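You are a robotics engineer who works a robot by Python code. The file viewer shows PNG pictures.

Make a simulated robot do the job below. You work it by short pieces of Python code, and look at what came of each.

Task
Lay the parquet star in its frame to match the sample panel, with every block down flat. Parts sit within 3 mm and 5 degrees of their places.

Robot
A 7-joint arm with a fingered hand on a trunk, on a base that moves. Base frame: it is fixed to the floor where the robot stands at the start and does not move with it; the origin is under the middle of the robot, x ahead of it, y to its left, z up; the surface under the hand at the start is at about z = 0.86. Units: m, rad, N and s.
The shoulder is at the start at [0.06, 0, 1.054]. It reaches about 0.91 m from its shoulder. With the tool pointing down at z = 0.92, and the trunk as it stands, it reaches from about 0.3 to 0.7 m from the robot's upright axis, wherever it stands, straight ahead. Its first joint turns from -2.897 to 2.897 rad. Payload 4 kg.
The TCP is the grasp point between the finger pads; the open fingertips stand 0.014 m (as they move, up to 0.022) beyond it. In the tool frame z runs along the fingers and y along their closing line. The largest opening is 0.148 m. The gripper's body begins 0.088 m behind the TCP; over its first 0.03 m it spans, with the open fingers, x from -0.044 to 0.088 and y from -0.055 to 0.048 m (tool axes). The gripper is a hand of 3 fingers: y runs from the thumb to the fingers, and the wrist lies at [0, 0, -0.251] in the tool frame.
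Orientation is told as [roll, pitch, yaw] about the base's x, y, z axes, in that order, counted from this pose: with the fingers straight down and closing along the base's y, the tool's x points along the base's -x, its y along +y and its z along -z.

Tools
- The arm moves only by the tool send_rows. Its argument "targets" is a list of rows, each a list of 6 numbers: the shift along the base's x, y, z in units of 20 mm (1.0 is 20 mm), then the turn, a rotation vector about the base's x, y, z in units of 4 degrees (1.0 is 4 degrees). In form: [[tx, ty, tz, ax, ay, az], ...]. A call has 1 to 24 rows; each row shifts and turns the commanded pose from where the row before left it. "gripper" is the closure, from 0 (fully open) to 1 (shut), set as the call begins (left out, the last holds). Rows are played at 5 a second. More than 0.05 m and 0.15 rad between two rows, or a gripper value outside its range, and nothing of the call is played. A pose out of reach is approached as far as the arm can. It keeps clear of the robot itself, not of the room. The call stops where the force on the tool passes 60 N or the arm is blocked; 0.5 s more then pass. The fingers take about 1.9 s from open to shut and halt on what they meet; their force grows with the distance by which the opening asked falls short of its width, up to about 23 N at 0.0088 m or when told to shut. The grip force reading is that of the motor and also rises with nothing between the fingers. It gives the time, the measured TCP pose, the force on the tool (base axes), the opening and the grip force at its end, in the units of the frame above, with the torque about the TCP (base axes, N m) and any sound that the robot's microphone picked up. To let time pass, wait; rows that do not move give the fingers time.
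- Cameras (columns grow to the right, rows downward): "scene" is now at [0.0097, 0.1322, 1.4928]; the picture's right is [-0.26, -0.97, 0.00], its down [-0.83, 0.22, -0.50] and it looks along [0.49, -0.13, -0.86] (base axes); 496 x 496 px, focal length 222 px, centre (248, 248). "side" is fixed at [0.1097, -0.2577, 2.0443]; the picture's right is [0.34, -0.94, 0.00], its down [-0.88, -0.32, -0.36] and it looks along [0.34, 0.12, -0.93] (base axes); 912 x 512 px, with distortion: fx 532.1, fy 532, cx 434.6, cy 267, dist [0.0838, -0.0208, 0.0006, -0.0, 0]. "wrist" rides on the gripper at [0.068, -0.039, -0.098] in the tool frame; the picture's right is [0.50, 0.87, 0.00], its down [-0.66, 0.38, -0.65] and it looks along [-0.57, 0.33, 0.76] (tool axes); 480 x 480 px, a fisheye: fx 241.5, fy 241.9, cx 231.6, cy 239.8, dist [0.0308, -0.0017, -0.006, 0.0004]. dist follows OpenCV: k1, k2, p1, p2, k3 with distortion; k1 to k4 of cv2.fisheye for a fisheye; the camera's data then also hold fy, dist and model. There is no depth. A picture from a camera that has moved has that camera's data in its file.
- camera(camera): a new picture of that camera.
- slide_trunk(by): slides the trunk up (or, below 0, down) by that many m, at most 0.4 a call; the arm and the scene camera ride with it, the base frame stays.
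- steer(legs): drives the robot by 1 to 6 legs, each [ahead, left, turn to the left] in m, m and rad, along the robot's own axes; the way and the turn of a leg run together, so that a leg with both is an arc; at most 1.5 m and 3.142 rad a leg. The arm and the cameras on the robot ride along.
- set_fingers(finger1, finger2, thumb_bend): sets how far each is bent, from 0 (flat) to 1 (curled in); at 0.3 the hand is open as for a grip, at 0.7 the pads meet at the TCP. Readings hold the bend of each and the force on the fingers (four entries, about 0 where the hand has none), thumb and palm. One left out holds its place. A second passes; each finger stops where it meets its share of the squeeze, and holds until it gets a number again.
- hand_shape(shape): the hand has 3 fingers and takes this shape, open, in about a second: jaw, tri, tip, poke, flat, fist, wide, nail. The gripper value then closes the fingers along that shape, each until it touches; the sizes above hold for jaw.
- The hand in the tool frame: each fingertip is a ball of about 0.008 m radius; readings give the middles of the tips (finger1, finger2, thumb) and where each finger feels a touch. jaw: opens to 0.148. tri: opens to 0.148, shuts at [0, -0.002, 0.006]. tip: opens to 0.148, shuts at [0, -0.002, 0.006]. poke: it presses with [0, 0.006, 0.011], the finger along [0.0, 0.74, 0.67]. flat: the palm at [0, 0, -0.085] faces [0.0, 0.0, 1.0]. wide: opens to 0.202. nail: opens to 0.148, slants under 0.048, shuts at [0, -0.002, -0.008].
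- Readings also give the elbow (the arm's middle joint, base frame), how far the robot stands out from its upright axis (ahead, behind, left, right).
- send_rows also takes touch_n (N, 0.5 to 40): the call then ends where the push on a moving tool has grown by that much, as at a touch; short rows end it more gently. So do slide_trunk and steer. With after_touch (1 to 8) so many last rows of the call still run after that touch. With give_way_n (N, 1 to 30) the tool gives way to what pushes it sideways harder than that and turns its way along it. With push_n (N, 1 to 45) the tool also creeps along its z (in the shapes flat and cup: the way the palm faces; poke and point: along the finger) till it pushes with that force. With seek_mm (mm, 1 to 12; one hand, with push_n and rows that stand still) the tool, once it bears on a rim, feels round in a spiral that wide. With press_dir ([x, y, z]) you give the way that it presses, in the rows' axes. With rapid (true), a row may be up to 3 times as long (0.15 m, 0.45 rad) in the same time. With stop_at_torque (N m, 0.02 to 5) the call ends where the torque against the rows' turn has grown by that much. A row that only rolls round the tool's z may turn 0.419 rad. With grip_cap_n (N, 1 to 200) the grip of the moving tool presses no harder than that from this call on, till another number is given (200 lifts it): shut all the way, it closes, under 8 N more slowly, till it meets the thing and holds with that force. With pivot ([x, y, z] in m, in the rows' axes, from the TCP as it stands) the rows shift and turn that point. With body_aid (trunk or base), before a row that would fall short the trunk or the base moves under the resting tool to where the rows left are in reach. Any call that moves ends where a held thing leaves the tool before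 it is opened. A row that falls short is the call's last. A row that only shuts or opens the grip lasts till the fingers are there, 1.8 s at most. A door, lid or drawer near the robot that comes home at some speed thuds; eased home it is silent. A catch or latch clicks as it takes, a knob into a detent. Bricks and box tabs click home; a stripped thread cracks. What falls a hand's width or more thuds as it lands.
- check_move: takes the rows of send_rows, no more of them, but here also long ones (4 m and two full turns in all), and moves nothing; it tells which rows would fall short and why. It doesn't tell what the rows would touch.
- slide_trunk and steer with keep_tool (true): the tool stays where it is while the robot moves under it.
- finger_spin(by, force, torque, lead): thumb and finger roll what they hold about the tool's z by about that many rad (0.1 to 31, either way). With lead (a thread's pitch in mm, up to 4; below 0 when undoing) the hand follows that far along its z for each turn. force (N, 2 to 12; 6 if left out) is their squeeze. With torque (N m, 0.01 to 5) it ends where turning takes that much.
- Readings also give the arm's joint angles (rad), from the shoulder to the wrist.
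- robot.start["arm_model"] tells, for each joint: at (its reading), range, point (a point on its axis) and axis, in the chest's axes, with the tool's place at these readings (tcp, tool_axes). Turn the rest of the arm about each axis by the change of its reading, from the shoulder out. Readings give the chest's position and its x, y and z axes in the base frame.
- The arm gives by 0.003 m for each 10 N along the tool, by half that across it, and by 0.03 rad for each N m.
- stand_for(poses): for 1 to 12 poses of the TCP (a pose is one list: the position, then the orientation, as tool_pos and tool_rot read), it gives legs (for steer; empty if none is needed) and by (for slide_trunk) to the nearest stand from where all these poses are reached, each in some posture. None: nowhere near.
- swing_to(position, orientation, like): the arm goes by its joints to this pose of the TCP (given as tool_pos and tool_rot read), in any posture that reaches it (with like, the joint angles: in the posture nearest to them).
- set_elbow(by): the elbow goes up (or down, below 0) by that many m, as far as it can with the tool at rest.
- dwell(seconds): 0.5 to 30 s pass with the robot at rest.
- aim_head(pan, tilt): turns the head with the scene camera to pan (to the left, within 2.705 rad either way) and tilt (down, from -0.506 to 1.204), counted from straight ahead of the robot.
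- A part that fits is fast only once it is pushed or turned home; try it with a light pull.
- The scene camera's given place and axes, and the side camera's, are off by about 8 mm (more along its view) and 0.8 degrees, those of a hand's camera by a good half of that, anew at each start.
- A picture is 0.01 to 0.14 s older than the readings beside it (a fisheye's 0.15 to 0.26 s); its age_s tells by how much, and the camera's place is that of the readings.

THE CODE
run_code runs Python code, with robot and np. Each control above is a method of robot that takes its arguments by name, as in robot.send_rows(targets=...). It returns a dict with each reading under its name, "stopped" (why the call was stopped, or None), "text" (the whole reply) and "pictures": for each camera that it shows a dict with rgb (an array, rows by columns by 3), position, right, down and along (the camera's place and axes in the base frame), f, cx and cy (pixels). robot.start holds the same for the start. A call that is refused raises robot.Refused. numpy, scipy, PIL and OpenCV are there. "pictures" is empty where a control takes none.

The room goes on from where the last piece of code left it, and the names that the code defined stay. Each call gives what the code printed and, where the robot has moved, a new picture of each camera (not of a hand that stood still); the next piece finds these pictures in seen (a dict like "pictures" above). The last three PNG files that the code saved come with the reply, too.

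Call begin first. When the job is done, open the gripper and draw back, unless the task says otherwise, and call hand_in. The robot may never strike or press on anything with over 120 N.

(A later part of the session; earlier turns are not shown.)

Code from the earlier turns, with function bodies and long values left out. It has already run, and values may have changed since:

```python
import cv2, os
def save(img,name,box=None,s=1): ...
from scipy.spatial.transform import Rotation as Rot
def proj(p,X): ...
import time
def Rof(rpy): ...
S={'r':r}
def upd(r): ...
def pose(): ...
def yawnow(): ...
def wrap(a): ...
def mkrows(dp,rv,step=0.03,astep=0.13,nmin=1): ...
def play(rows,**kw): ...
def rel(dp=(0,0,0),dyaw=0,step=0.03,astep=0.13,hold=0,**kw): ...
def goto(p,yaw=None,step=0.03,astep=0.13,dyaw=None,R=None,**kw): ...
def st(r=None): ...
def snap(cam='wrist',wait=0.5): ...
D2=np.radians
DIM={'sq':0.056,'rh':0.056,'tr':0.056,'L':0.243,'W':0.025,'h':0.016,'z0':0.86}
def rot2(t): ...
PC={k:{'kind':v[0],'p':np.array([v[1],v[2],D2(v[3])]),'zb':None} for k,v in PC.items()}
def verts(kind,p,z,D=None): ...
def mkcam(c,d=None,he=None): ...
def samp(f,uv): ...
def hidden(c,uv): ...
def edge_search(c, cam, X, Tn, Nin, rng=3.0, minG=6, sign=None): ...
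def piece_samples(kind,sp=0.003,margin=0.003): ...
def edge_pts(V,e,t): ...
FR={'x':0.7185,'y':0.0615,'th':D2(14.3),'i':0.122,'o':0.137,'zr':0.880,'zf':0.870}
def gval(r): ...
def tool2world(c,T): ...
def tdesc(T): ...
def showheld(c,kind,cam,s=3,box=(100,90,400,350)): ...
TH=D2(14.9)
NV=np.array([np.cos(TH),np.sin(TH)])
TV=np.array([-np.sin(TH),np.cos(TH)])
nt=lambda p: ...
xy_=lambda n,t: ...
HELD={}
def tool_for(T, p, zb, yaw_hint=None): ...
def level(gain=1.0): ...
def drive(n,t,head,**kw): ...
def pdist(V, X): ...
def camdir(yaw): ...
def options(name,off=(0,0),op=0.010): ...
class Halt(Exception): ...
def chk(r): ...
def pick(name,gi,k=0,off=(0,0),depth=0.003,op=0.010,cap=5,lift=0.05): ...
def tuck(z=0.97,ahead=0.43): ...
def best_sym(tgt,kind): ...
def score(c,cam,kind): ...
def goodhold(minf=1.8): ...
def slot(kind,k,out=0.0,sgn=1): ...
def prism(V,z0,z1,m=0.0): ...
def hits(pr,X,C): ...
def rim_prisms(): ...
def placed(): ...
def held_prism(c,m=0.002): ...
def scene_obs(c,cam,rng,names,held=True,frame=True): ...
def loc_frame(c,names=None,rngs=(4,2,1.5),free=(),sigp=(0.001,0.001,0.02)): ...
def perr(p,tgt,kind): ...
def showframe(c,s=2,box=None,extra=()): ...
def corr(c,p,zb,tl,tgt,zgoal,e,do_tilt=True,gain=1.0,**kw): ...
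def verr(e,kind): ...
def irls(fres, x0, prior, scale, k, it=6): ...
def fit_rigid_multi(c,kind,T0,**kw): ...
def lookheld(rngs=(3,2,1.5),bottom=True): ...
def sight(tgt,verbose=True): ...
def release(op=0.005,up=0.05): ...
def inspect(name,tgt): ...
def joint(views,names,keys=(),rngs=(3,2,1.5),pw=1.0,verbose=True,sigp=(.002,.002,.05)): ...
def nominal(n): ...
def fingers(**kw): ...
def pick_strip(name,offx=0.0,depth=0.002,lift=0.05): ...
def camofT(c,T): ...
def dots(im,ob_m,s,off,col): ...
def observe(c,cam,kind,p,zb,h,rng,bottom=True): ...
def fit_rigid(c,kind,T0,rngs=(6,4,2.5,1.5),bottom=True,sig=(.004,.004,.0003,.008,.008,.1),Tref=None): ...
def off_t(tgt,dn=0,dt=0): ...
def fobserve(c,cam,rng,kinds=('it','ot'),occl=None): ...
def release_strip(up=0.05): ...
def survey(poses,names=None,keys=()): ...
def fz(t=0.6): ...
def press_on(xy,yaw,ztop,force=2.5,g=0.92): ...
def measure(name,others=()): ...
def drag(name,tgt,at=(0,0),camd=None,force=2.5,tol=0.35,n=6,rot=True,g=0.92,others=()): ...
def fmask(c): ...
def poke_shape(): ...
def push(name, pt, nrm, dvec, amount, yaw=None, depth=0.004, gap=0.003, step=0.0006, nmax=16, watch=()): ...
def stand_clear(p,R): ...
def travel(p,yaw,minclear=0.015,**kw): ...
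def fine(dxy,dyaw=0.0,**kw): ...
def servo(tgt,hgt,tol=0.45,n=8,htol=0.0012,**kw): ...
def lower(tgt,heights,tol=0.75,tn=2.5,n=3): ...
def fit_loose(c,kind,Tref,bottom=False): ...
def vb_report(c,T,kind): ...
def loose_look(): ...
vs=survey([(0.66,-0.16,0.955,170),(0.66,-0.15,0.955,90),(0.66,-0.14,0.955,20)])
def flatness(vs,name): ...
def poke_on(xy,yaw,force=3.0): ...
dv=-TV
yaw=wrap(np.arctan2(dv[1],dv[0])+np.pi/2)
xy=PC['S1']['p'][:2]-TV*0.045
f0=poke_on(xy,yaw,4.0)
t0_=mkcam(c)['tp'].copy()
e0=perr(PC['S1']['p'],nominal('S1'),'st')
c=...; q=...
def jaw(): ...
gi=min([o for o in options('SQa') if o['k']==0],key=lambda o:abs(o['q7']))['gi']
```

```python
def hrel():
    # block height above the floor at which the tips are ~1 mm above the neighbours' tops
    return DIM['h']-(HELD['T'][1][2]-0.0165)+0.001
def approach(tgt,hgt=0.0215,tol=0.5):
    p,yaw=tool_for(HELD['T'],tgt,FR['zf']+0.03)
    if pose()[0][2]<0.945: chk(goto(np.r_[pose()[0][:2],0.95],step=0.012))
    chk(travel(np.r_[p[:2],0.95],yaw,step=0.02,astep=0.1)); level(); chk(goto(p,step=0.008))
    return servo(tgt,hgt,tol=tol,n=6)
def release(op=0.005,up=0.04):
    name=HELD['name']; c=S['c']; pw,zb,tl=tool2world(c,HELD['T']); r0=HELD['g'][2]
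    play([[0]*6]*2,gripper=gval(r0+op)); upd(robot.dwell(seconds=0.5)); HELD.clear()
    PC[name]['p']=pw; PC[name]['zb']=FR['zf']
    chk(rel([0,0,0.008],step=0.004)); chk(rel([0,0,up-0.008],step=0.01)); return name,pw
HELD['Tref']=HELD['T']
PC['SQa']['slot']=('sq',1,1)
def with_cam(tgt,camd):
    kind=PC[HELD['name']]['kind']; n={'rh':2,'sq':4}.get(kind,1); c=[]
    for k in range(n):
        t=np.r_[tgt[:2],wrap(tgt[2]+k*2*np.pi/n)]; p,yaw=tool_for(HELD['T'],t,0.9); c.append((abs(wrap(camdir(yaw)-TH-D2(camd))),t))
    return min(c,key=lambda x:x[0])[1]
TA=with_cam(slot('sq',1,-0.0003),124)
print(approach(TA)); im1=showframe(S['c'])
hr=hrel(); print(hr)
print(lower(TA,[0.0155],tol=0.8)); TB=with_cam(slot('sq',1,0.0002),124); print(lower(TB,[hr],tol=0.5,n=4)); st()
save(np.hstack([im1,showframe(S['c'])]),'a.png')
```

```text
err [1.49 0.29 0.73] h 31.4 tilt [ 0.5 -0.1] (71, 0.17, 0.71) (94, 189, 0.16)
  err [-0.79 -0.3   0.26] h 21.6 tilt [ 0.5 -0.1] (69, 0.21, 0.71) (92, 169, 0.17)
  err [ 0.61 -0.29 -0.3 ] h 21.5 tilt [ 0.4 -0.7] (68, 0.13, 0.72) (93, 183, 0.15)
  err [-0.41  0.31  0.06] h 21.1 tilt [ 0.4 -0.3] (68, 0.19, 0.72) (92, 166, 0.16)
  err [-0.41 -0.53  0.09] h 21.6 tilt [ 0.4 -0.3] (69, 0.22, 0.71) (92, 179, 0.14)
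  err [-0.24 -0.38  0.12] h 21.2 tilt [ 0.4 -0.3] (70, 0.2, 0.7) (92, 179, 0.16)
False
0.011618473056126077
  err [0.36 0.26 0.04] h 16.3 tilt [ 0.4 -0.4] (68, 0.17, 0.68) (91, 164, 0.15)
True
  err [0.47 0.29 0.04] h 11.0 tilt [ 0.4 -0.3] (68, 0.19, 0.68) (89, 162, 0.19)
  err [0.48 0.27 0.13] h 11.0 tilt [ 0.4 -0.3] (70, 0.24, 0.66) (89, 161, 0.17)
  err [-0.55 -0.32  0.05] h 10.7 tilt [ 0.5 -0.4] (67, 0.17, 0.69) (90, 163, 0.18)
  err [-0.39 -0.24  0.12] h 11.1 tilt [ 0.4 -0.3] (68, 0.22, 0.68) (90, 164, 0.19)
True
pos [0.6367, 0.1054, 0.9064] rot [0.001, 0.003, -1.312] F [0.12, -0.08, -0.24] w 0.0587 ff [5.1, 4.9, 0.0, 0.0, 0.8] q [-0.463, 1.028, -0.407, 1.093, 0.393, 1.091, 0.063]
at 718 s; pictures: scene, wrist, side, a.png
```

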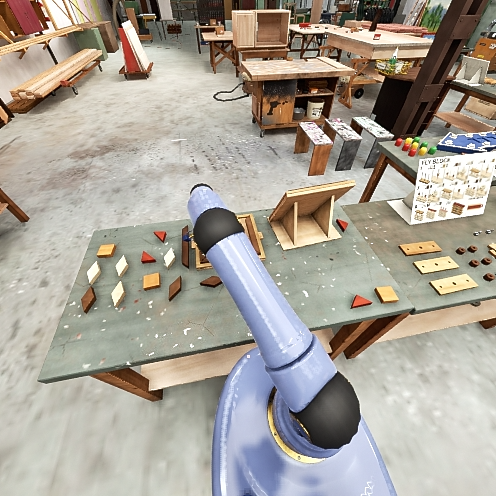

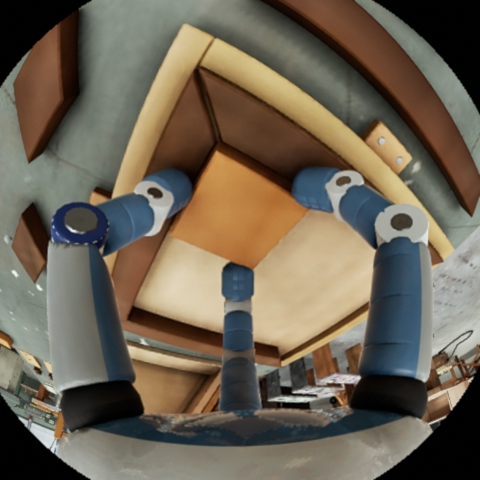

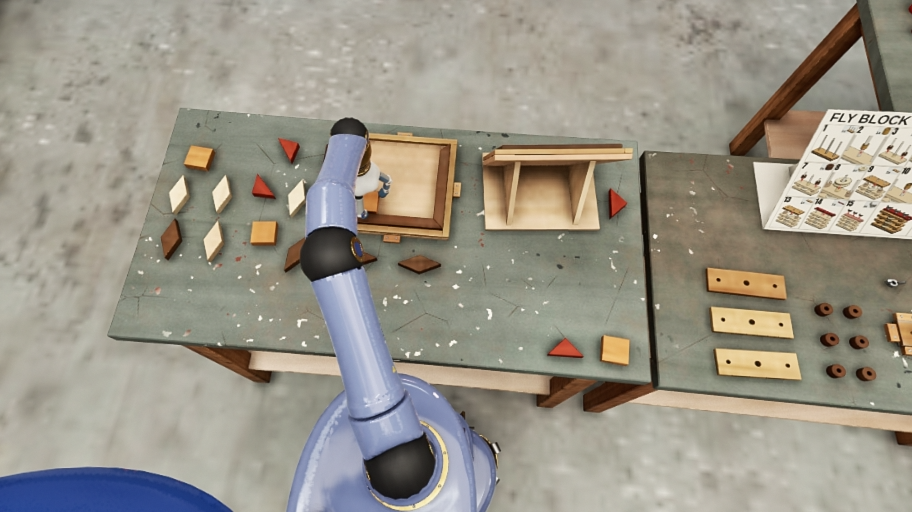

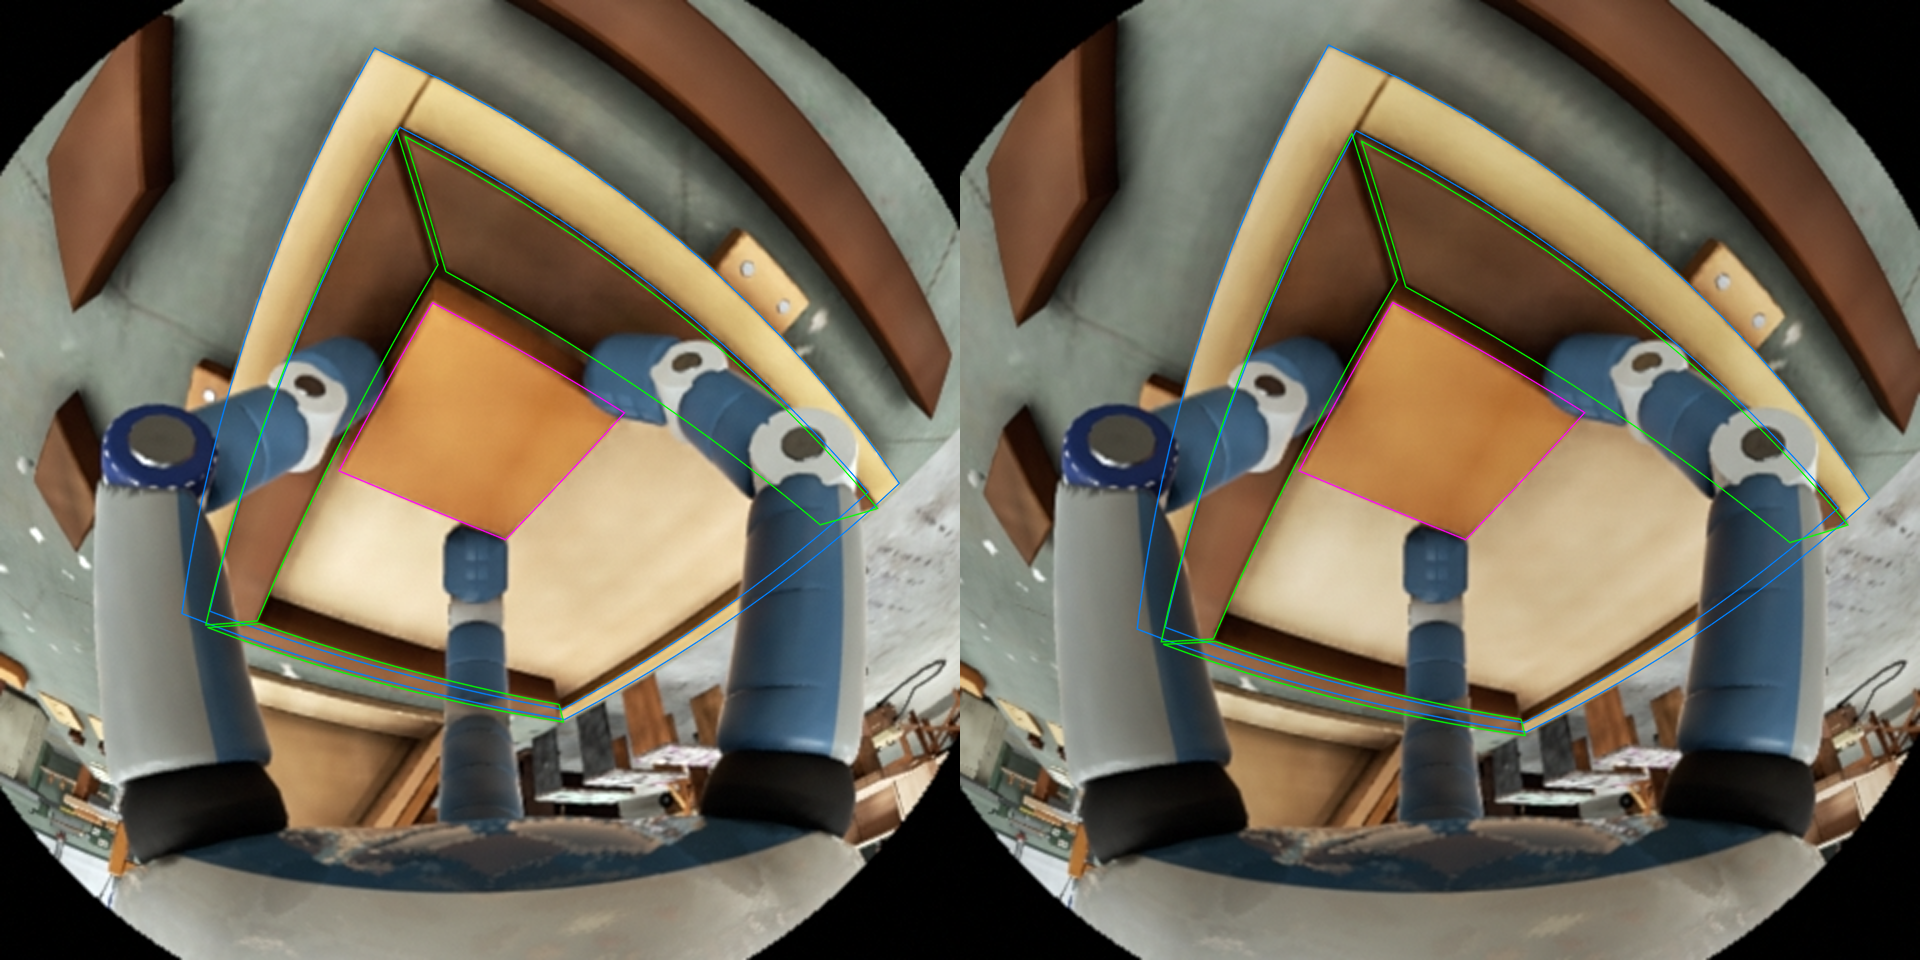

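```python
name,pw=release(); print(perr(pw,nominal('SQa'),'sq').round(2)); c=inspect('SQa',nominal('SQa'))
VS=[c]+survey([(0.65,-0.08,0.945,124),(0.64,-0.12,0.945,190),(0.64,-0.10,0.95,-40)])
def detail(c,box,s=6):
    cam=mkcam(c); im=showframe(c,s,box); fo,po=scene_obs(c,cam,2.5,placed(),held=False)
    for n,ob in po.items(): dots(im,ob[3],s,np.array(box[:2]),(255,255,0))
    return im
c=VS[1]; u=proj(mkcam(c),np.r_[xy_(0.709-0.105,-0.128+0.105),0.891]).astype(int)
c2=VS[2]; u2=proj(mkcam(c2),np.r_[xy_(0.709-0.105,-0.128-0.105),0.891]).astype(int)
bx=lambda u:(max(u[0]-50,0),max(u[1]-50,0),max(u[0]-50,0)+100,max(u[1]-50,0)+100)
save(np.hstack([detail(c,bx(u),8),detail(c2,bx(u2),8)]),'a.png')
```

```text
[-0.59 -0.04  0.12]
  SQa lies at [ 3.76 -0.54 -1.28] free fit: h -0.5 tilt [-0.8 -0.4] (96, 283, 0.23) (66, 0.18)
  med 0.165 1473 SQa[ 4.8 -0.8 -0.8] S1[-0.4  0.8  0.1] S2[ 1.5 -0.  -0.1] S3[ 0.6 -0.3  0.1]
at 734 s; pictures: scene, wrist, side, a.png
```

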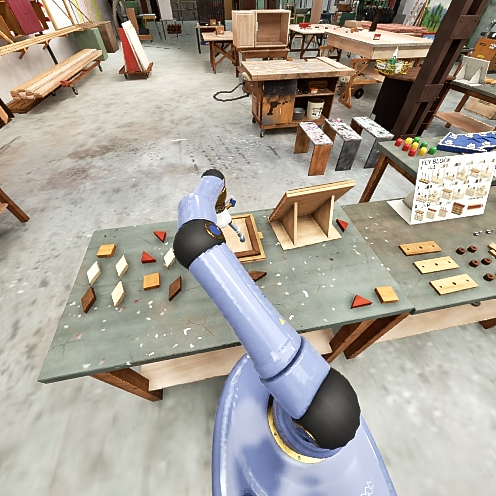

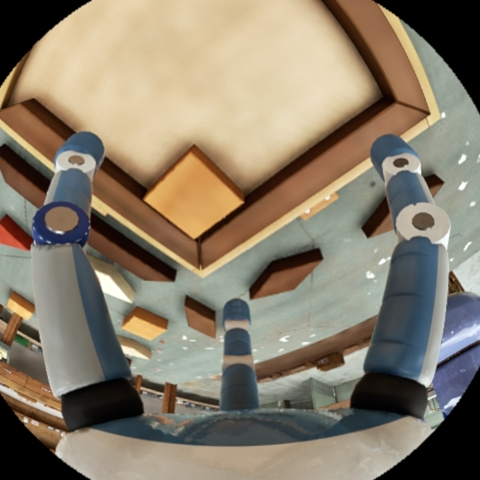

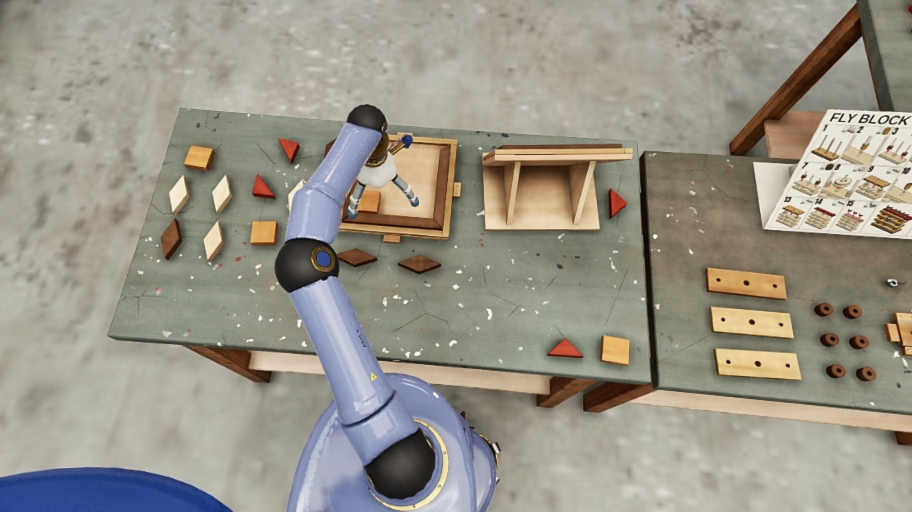

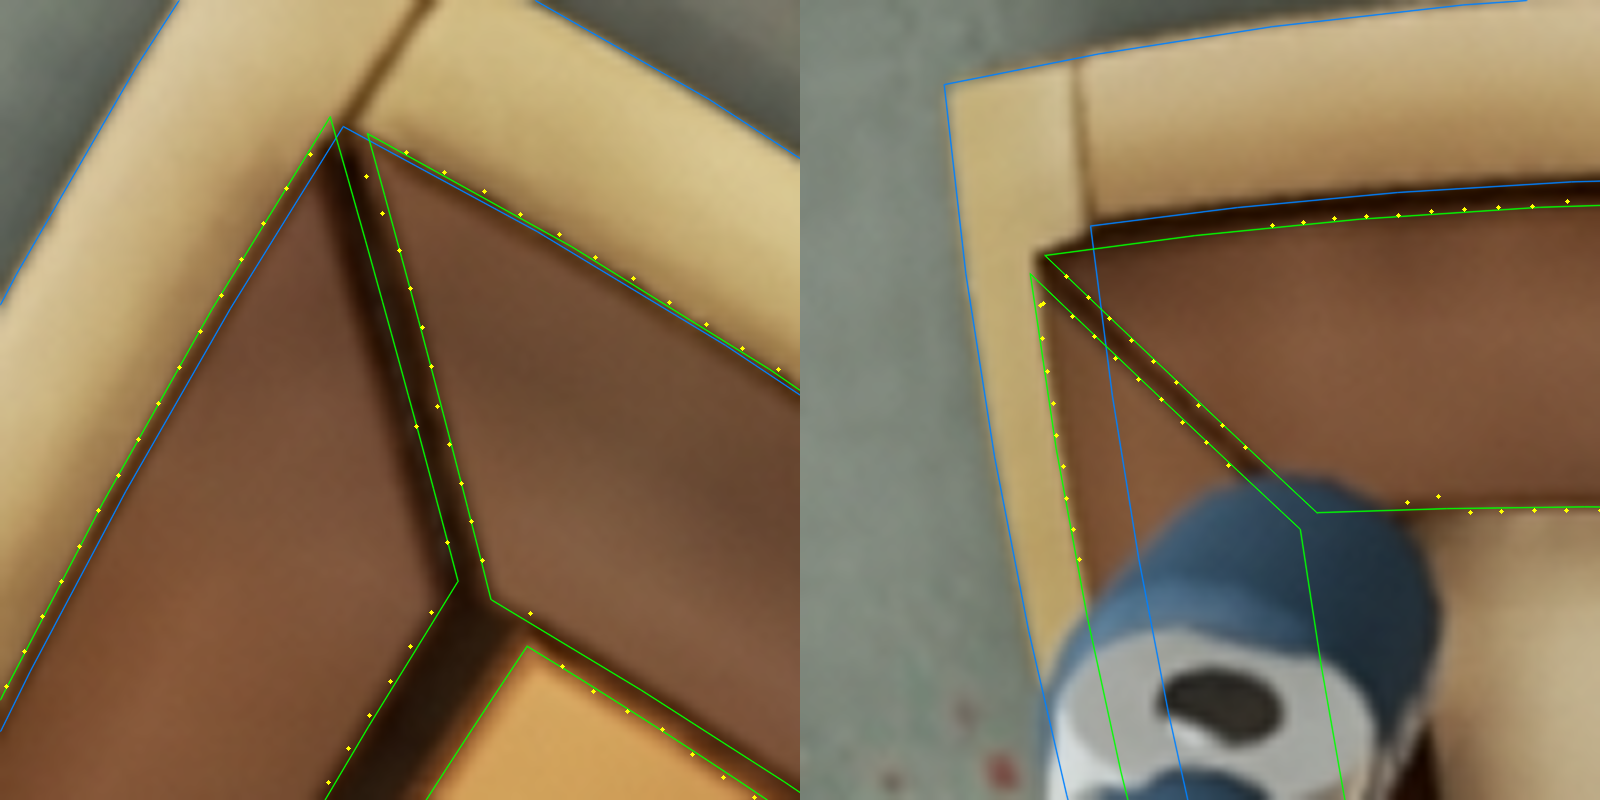

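```python
from scipy.special import erf
_S=np.arange(-9,9.01,0.5); _s1=np.arange(-6,6.01,0.25); _w=np.arange(0,9.01,0.25)
def _mkQ(sig):
    Q=[];K=[]
    for s1 in _s1:
        for w in _w:
            if s1-w<-7.5: continue
            a=0.5*(1+erf((_S-s1)/sig/2**.5)); b=0.5*(1-erf((_S-(s1-w))/sig/2**.5))
            q,_=np.linalg.qr(np.c_[a,b]); Q.append(q); K.append((s1,w))
    return np.array(Q,np.float32),np.array(K)
GQ,GK=_mkQ(0.95); GAM=1.6
def gap_search(c,cam,X,Tn,Nin,rng,wexp):
    uv=proj(cam,X); tg=proj(cam,X+Tn*1e-4)-uv; tg/=np.linalg.norm(tg,axis=1)[:,None]+1e-12
    n=np.c_[-tg[:,1],tg[:,0]]; dn=((proj(cam,X+Nin*1e-3)-uv)*n).sum(1); n=n*np.sign(dn)[:,None]; ppm=np.abs(dn)
    if 'lin' not in c: c['lin']=(c['rgb']/255.).astype(np.float32)**GAM
    Qp=uv[:,None]+n[:,None]*_S[None,:,None]
    pr=np.mean([samp(c['lin'],Qp+tg[:,None]*k) for k in(-2,-1,0,1,2)],0)
    y=pr-0.10*np.maximum(pr[:,-4:].mean(1),pr[:,:4].mean(1))[:,None]**1.0*np.array([1,.85,.7])
    Y=y.transpose(0,2,1).reshape(-1,len(_S)).astype(np.float32)
    E=((Y@GQ.transpose(1,0,2).reshape(len(_S),-1))**2).reshape(len(X),3,-1,2).sum((1,3)); tot=(y**2).sum((1,2))
    R_=tot[:,None]-E; s0=R_.min(1)+1e-4*tot+1e-6
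    cost=R_/s0[:,None]+0.15*(GK[None,:,0]/rng)**2+0.03*((GK[None,:,1]-(wexp*ppm)[:,None])/rng)**2; cost[:,np.abs(GK[:,0])>rng+0.5]=1e9
    k=cost.argmin(1); s1,w=GK[k].T; m=uv+n*s1[:,None]
    ok=(np.abs(s1)<rng+0.3)&(R_[np.arange(len(k)),k]<0.02*tot)&~hidden(c,uv+6*n)&~hidden(c,uv-8*n)&~hidden(c,uv)&(ppm>0.55)
    return m,n,ok,w/ppm
def scene_obs(c,cam,rng,names,held=True,frame=True):
    h=DIM['h']; PL=placed(); PV={n:verts(PC[n]['kind'],PC[n]['p'],0) for n in PL}
    PR=[prism(PV[n],PC[n]['zb'],PC[n]['zb']+h-0.0003,0.001) for n in PL]
    HP=[held_prism(c)] if (held and HELD) else []; HP2=[held_prism(c,0.005)] if (held and HELD) else []; C=cam['position']
    def occ(X,prs): 
        o=np.zeros(len(X),bool)
        for pr in prs: o|=hits(pr,X,C)
        return o
    fo=fobserve(c,cam,min(rng,4),occl=lambda X,cam:occ(X,PR+HP)) if frame else {}
    po={}
    for n in names:
        pc=PC[n]; kind=pc['kind']; zb=pc['zb'] or DIM['z0']; e,t=piece_samples(kind,0.003,0.003)
        if kind=='st': k_=(e%2==1)|(np.arange(len(e))%2==0); e,t=e[k_],t[k_]
        Xt,T,N=edge_pts(verts(kind,pc['p'],zb+h),e,t); v=C-Xt
        face=(v*-N).sum(1)>0; front=(-v@cam['along'])/np.linalg.norm(v,axis=1)>0.42
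        ut=proj(cam,Xt); tg=proj(cam,Xt+T*1e-4)-ut; tg/=np.linalg.norm(tg,axis=1)[:,None]; db=proj(cam,Xt-[0,0,h])-ut; wid=np.abs(db[:,0]*tg[:,1]-db[:,1]*tg[:,0])
        nb=np.zeros(len(e),bool); gw=np.full(len(e),9.0); deep=np.zeros(len(e),bool)
        for m in PL:
            if m==n or np.linalg.norm(PC[m]['p'][:2]-pc['p'][:2])>0.19: continue
            near=pdist(PV[m],(Xt-N*0.004)[:,:2])<0.0003; nb|=near; gw[near]=np.maximum(pdist(PV[m],Xt[near,:2]),0)*1000
            deep|=near&(pdist(PV[m],(Xt-N*0.0065)[:,:2])<0)
        m1,n1,ok1,g1=edge_search(c,cam,Xt,T,N,rng); m2,n2,ok2,g2=edge_search(c,cam,Xt,T,N,rng,sign=[1,0.8,0.6])
        sg=face&(wid>3.5); m1[sg]=m2[sg]; ok1[sg]=ok2[sg]; ok1&=~(face&(wid<3.5)&(wid>0.5))&~occ(Xt,HP)
        ok1[nb]=False; u=nb&deep&front&(pdist(verts(kind,pc['p'],0),(Xt+N*0.0045)[:,:2])<0)
        if u.any():
            m3,n3,ok3,w3=gap_search(c,cam,Xt[u],T[u],N[u],rng+0.5,gw[u]); m1[u]=m3; ok1[u]=ok3&~occ(Xt[u],HP2)
        ok=ok1&front
        po[n]=[e[ok],t[ok],np.ones(ok.sum()),m1[ok],n1[ok]]
    return fo,po
t0=time.time(); joint(VS,placed(),rngs=(5,4,3,2,1.5)); print(time.time()-t0)
def topview(vs,res=0.00028,half=0.145,lines=True,ctr=(0,0)):
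    g=np.arange(half,-half,-res); U,V_=np.meshgrid(g+ctr[0],g+ctr[1],indexing='ij'); W=np.stack([U,V_],-1)@rot2(FR['th']).T+[FR['x'],FR['y']]
    W=np.concatenate([W,np.full(U.shape+(1,),FR['zf']+DIM['h'])],-1); acc=np.zeros(U.shape+(3,)); ws=np.zeros(U.shape)+1e-30
    for c in vs:
        cam=mkcam(c); uv=proj(cam,W).astype(np.float32); d=cam['position']-W; dist=np.linalg.norm(d,axis=-1)
        mk=cv2.GaussianBlur(cv2.dilate(fmask(c).astype(np.float32),np.ones((7,7))),(0,0),2)
        w=(d[...,2]/dist**2/8)**8*np.clip(1-2*cv2.remap(mk,uv[...,0],uv[...,1],cv2.INTER_LINEAR,borderValue=1),0,1)
        acc+=cv2.remap(c['rgb'],uv[...,0],uv[...,1],cv2.INTER_CUBIC)*w[...,None]; ws+=w
    im=np.ascontiguousarray((acc/ws[...,None]).astype(np.uint8))
    if lines:
        for n in placed():
            Vv=(verts(PC[n]['kind'],PC[n]['p'],0)[:,:2]-[FR['x'],FR['y']])@rot2(FR['th'])-ctr
            cv2.polylines(im,[np.round(((half-Vv[:,::-1])/res)*16).astype(np.int32)],True,(0,255,0),1,cv2.LINE_AA,4)
    return im
save(np.hstack([detail(c,bx(u),8),detail(c2,bx(u2),8)]),'a.png')
```

```text
med 0.2 1301 SQa[ 4.8 -0.8 -0.9] S1[-0.4 -1.6  0.1] S2[ 0.9  0.2 -0.3] S3[ 0.4 -0.4  0.1]
3.7845866680145264
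at 734 s; pictures: a.png
```

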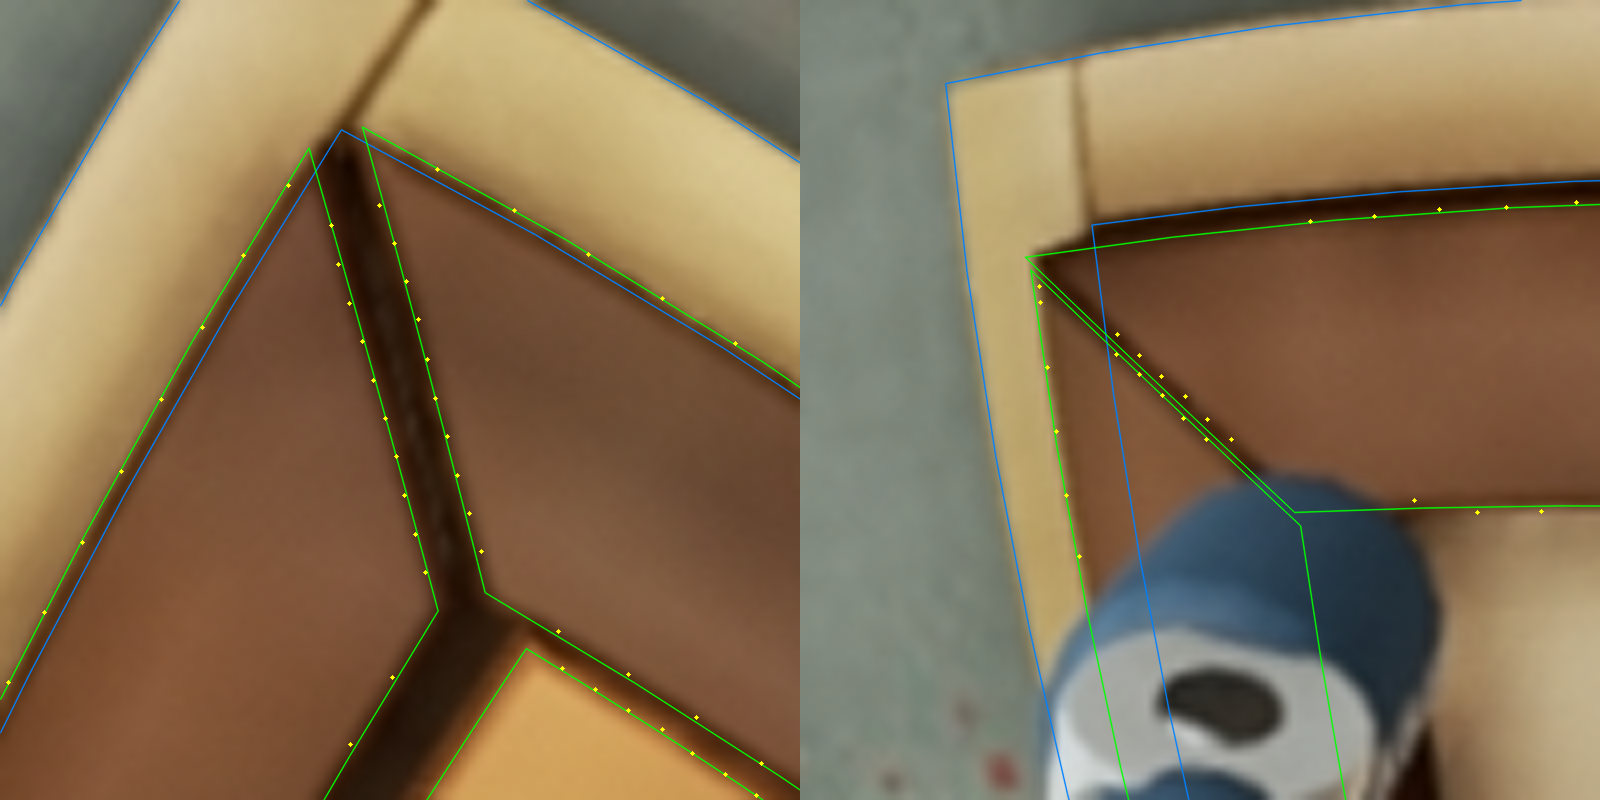

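```python
gap_search0=gap_search
def gap_search(c,cam,X,Tn,Nin,rng,wexp):
    m,n,ok,w=gap_search0(c,cam,X,Tn,Nin,rng,wexp); return m-0.45*n,n,ok,w
joint(VS,placed(),rngs=(3,2,1.5))
def push_to(name,wdir,tgt,lat=0.0,dyaw=0.0,depth=0.0035,gap=0.003,tol=0.3,nmax=14,watch=(),pt=None,nrm=None,fmax=2.0):
    # push the block along wdir (frame axes) until its error along wdir is nil
    pc=PC[name]; kind=pc['kind']; dvec=rot2(FR['th'])@(np.array(wdir,float)/np.linalg.norm(wdir)); p0=pc['p'].copy()
    V=verts(kind,p0,0)[:,:2]; ctr=V.mean(0)+lat*np.array([-dvec[1],dvec[0]])
    ss=np.arange(0,0.15,0.0001); pts=ctr-ss[:,None]*dvec; ball=pts[np.argmax(pdist(V,pts)>0.008)]-dvec*gap
    yaw=wrap(np.arctan2(dvec[1],dvec[0])-np.pi/2+dyaw)
    cl=min([pdist(verts(PC[m]['kind'],PC[m]['p'],0),np.array([ball,ball-rot2(dyaw)@dvec*0.005])).min() for m in placed() if m!=name]+[1])
    if cl<0.009: raise Halt('no room for the tip %.4f'%cl)
    if pose()[0][2]<0.93: chk(goto(np.r_[pose()[0][:2],0.935]))
    poke_shape(); chk(travel(np.r_[ball,0.935],yaw)); level(); zt=FR['zf']+DIM['h']
    for z in(zt+0.021,zt-depth+0.0075):
        c=snap(); loc_frame(c); cam=mkcam(c); tip=cam['tR']@np.r_[c['tips'][2][:2],0]
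        chk(rel(np.r_[ball-cam['tp'][:2]-tip[:2],z-cam['tp'][2]],step=0.004,touch_n=3))
    f0=fz(); need=(tgt[:2]-p0[:2])@dvec*1000
    c,q=measure(name,watch); b=pc['p'].copy(); log=[]; left=need; stepmm=gap*1000-1.0+min(need*0.4,1.5)*(need>2)
    for i in range(nmax):
        rel(np.r_[dvec*stepmm/1000,0],step=0.001); pc['p'][:2]+=dvec*stepmm/1000*(0.7 if (log and log[-1]>0.3) else 0)
        c,q=measure(name,watch); mv=(pc['p'][:2]-b[:2])@dvec*1000; log.append(round(float(mv),2)); left=need-mv
        if left<tol or np.linalg.norm((np.array(S['r']['mean force'])-f0)[:2])>fmax: break
        stepmm=float(np.clip(left*0.6,0.45,1.5))
    print('  pushed',name,'need %.1f'%need,log,'F',S['r']['mean force'],q)
    pc['p']=p0+pc['p']-b
    rel(np.r_[-dvec*0.003,0.001],step=0.002); rel([0,0,0.04],step=0.01)
    c,q=measure(name,watch); print('  now',name,perr(pc['p'],nominal(name),kind).round(2),q)
chk(goto(np.r_[xy_(0.62,-0.12),0.96])); chk(drive(0.0,-0.12,TH))
push_to('SQa',(-1,0),slot('sq',1,0.0002),dyaw=D2(35))
save(showframe(S['c']),'a.png')
```

```text
med 0.199 1303 SQa[ 4.8 -0.5 -0.9] S1[-0.4 -1.2  0.1] S2[ 0.6  0.2 -0.2] S3[-0.2 -0.3  0. ]
base n,t [ 0.    -0.122] head 14.7 clock 736.6
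  pushed SQa need 5.0 [0.52, 1.77, 3.97, 4.01, 4.87] F [0.41, 0.14, 0.13] (18, 102, 0.12)
  now SQa [0.4  0.16 0.39] (41, 151, 0.15)
at 758 s; pictures: scene, wrist, side, a.png
```

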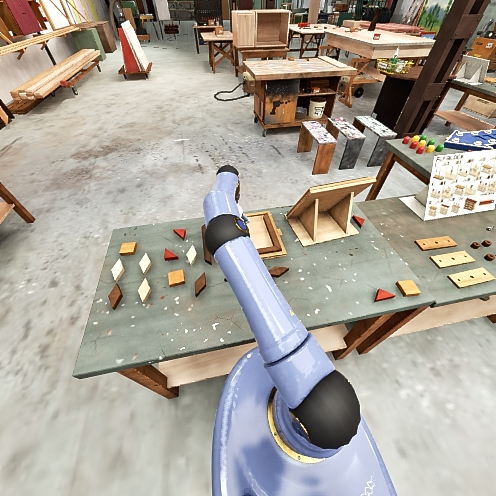

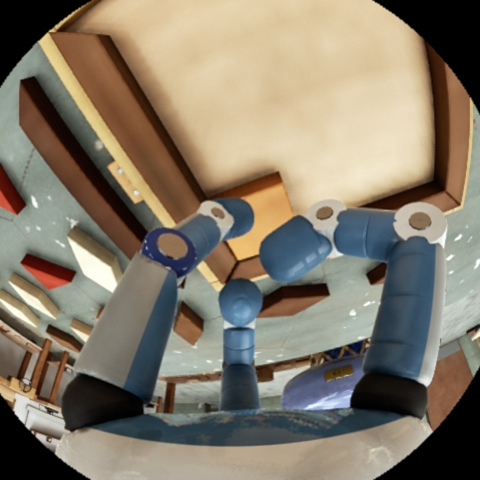

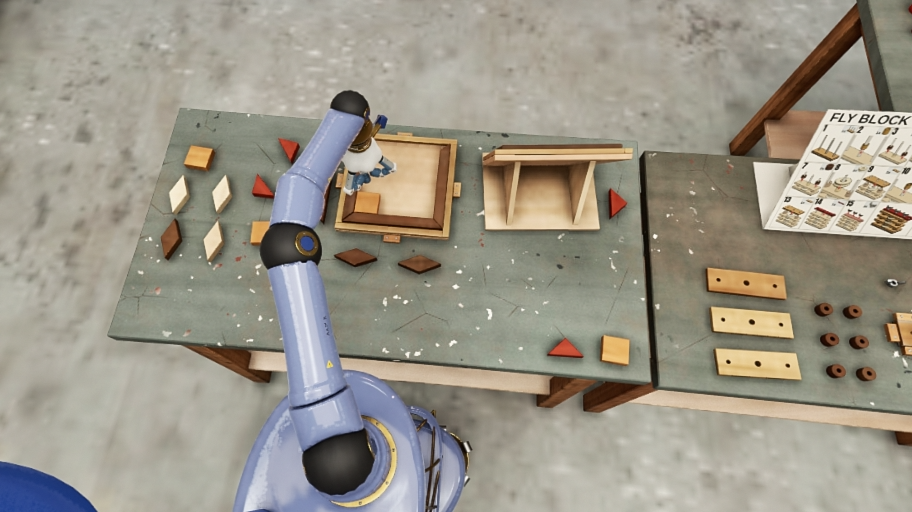

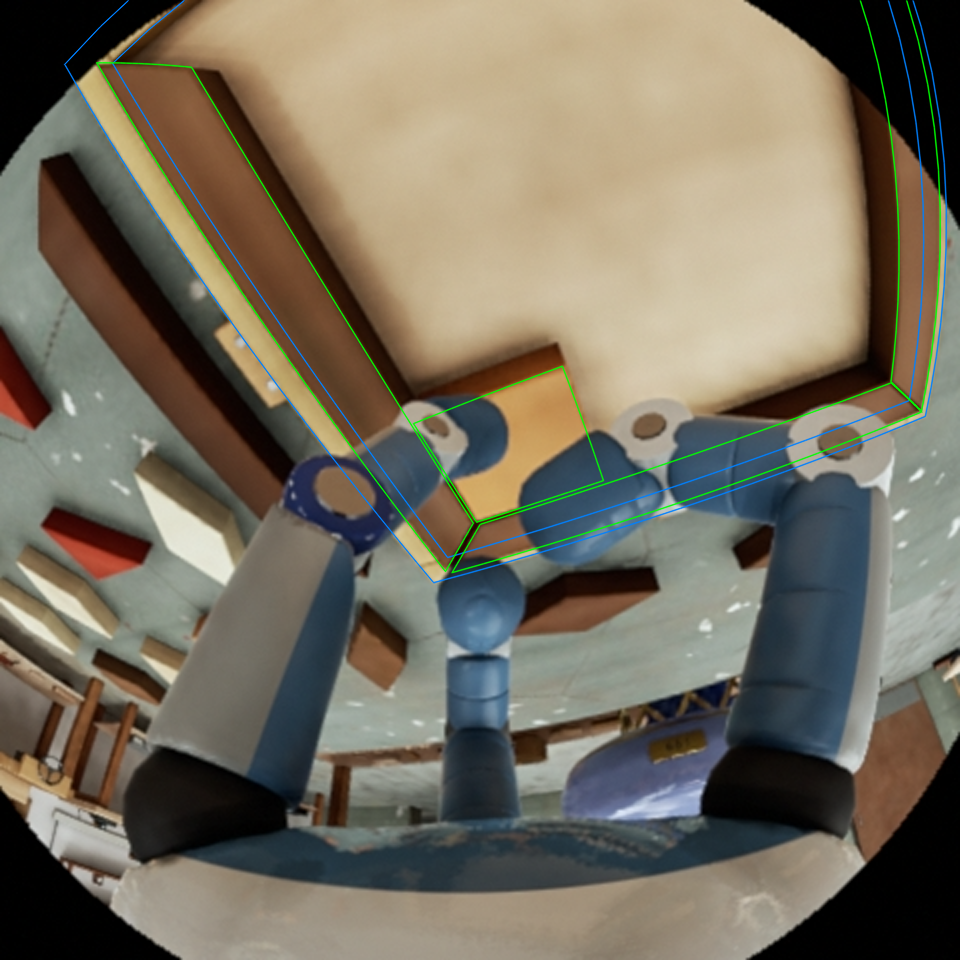

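```python
jaw(); tuck(); chk(drive(-0.03,-0.55,TH))
ops=[o for o in options('SQd') if o['k']==0]; gi=min(ops,key=lambda o:abs(o['q7']+0.5))['gi']
pick('SQd',gi,0,depth=0.0005,cap=5); HELD['Tref']=HELD['T']
tuck(); chk(drive(0.0,-0.19,TH))
PC['SQd']['slot']=('sq',2,1)
TA=with_cam(slot('sq',2,-0.0003),-146+180)   # thumb on the free far side
print(np.degrees(tool_for(HELD['T'],TA,0.9)[1]-TH))
print(approach(TA,tol=0.6)); hr=hrel()
print(lower(TA,[0.0155,hr],tol=0.8)); st()
for cap in(2.5,1.2):
    play([[0]*6]*3,gripper=1.0,grip_cap_n=cap); sight(TA); print(tdesc(HELD['T']),S['r']['finger forces'],S['r']['fingertips'])
save(showframe(S['c']),'a.png')
```

```text
base n,t [-0.029 -0.546] head 14.8 clock 765.7
SQd [ 487.3 -540.4] 9.7 moved [-0.8  0.7] (88, 0.22)
  at grip: off [-0.4  0.2 -0.1] 0.1 (86, 0.15)
  held in hand t=[ 0.4 -0.8 23.6] rpy=[-0.2  0.5 90.8] (95, 0.25, 0.66) ff [5.  5.1 1.7] r [38.2 38.6 34.3]
base n,t [-0.001 -0.196] head 15.0 clock 786.9
-180.81583742940617
  err [-0.1  -0.28 -0.46] h 30.1 tilt [-0.4  1.1] (72, 0.3, 0.59) (34, 126, 0.25)
  err [-0.54  0.14 -0.14] h 20.9 tilt [-0.4  1.1] (71, 0.23, 0.67) (41, 120, 0.21)
  err [ 0.26 -1.13 -0.17] h 21.3 tilt [-0.5  1.2] (71, 0.23, 0.66) (41, 120, 0.21)
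  err [-0.22  0.3  -0.17] h 21.1 tilt [-0.4  1.1] (71, 0.24, 0.68) (41, 119, 0.2)
True
  err [ 0.54  0.54 -0.13] h 16.0 tilt [-0.4  1.1] (71, 0.28, 0.72) (39, 112, 0.22)
  err [-0.36 -0.22 -0.13] h 15.5 tilt [-0.4  1.1] (70, 0.31, 0.71) (41, 113, 0.2)
  err [ 0.12  0.15 -0.11] h 11.6 tilt [-0.4  1.2] (71, 0.25, 0.7) (40, 108, 0.2)
True
pos [0.6701, -0.0248, 0.907] rot [-0.003, -0.002, -2.888] F [-0.31, 0.11, -0.51] w 0.0583 ff [5.1, 5.2, 0.1, 0.0, 0.8] q [-0.367, 1.052, -0.71, 1.206, 0.682, 1.119, 1.201]
STOPPED: stopped in row 3: the held thing left the tool; the commanded pose is now the measured one
  (refit, score 0.01 -> 0.18)
  err [ 4.66  2.31 -1.14] h 12.0 tilt [-0.3  0.6] (20, 0.18, 0.18) (38, 108, 0.19)
in hand t=[ 4.5 -2.2 23.6] rpy=[-0.2  0.5 89.1] [0.0, 0.0, 0.0, 0.0, 0.1, 0.1] [[0.0226, 0.0136, 0.0058], [-0.024, 0.0144, 0.0062], [0.0003, -0.0253, 0.0055]]
  err [ 4.37  1.94 -0.59] h 12.0 tilt [-0.3  0.6] (28, 0.16, 0.28) (34, 109, 0.2)
in hand t=[ 4.7 -2.3 23.6] rpy=[-0.2  0.5 89.7] [0.0, 0.0, 0.0, 0.0, 0.0, 0.1] [[0.0069, 0.0036, 0.0072], [-0.0067, 0.0046, 0.007], [-0.0001, -0.006, 0.0071]]
at 805 s; pictures: scene, wrist, side, a.png
```

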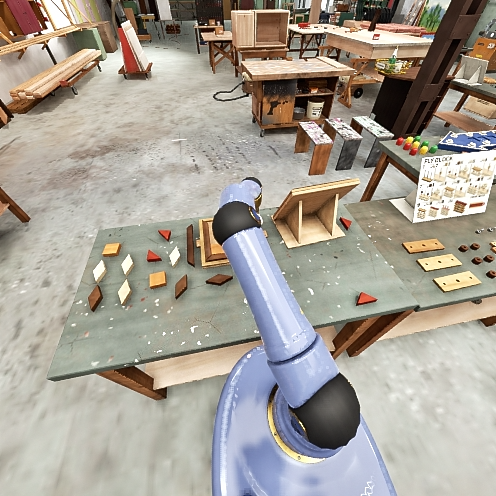

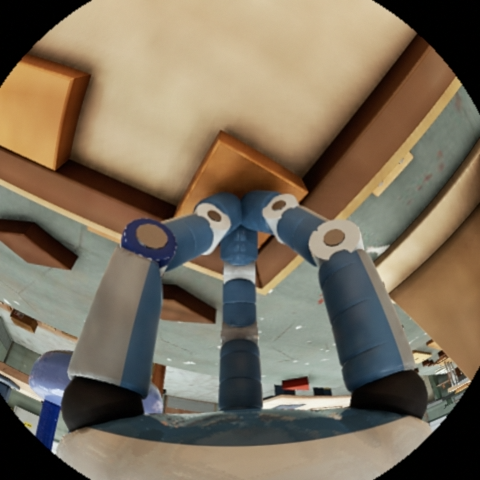

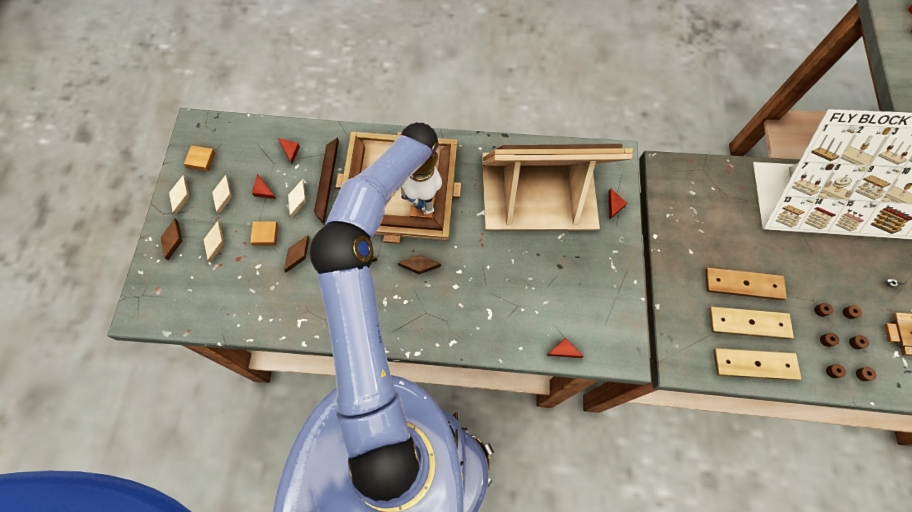

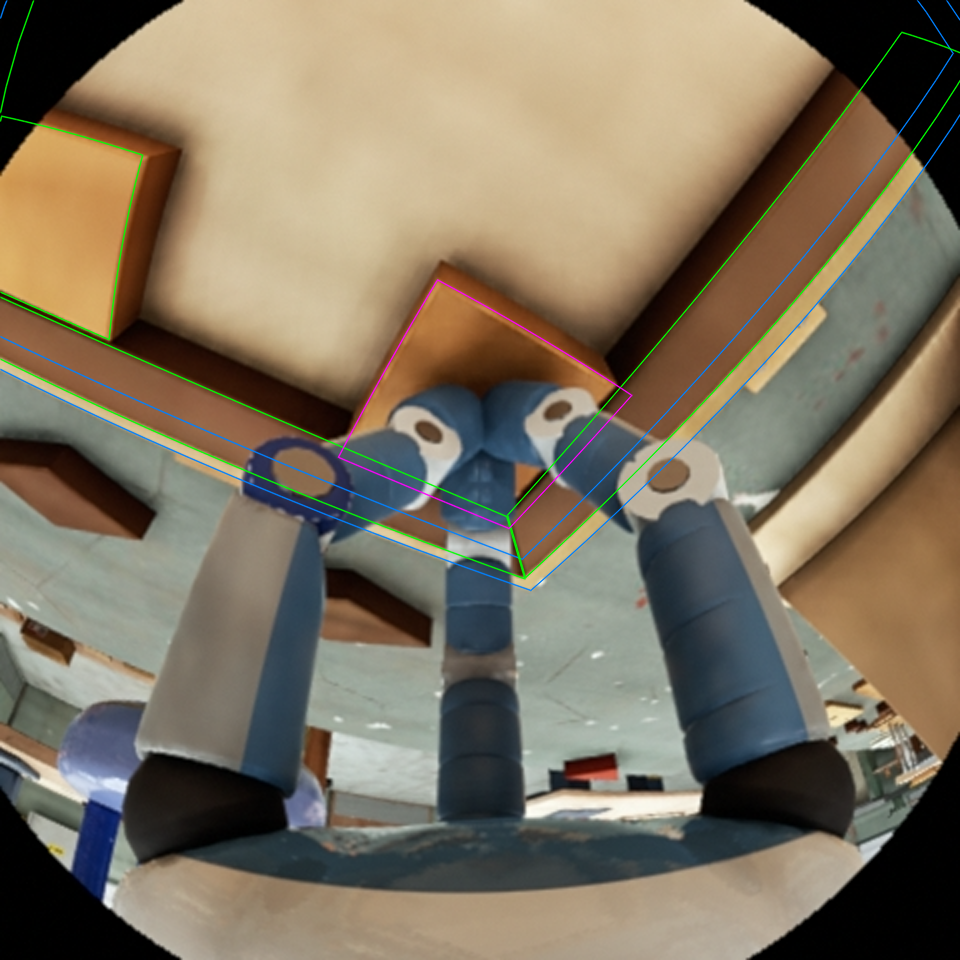

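```python
HELD.clear(); PC['SQd']['p']=TA.copy(); PC['SQd']['zb']=FR['zf']
chk(rel([0,0,0.008],step=0.004)); chk(rel([0,0,0.032],step=0.01)); play([[0]*6]*2,gripper=0.0,grip_cap_n=5)
c=inspect('SQd',nominal('SQd'))
VS=[c]+survey([(0.65,-0.16,0.945,100),(0.64,-0.14,0.945,190)])
for n in('SQa','SQd'): print(n,flatness(VS,n))
save(topview(VS),'a.png')
```

```text
SQd lies at [ 1.11  0.43 -0.3 ] free fit: h 0.6 tilt [0. 0.] (59, 275, 0.16) (66, 0.07)
  med 0.182 800 SQa[ 0.1 -0.2 -0.5] SQd[ 0.6  0.5 -0.7] S1[-0.5 -0.4 -0. ] S2[-0.6 -0.1 -0.2] S3[-0.1 -0.1 -0. ]
SQa (array([-0.4, -0.8, -0.1,  0.3]), 168)
SQd (array([-0.4, -0.6, -0.4, -0.2]), 180)
at 816 s; pictures: scene, wrist, side, a.png
```

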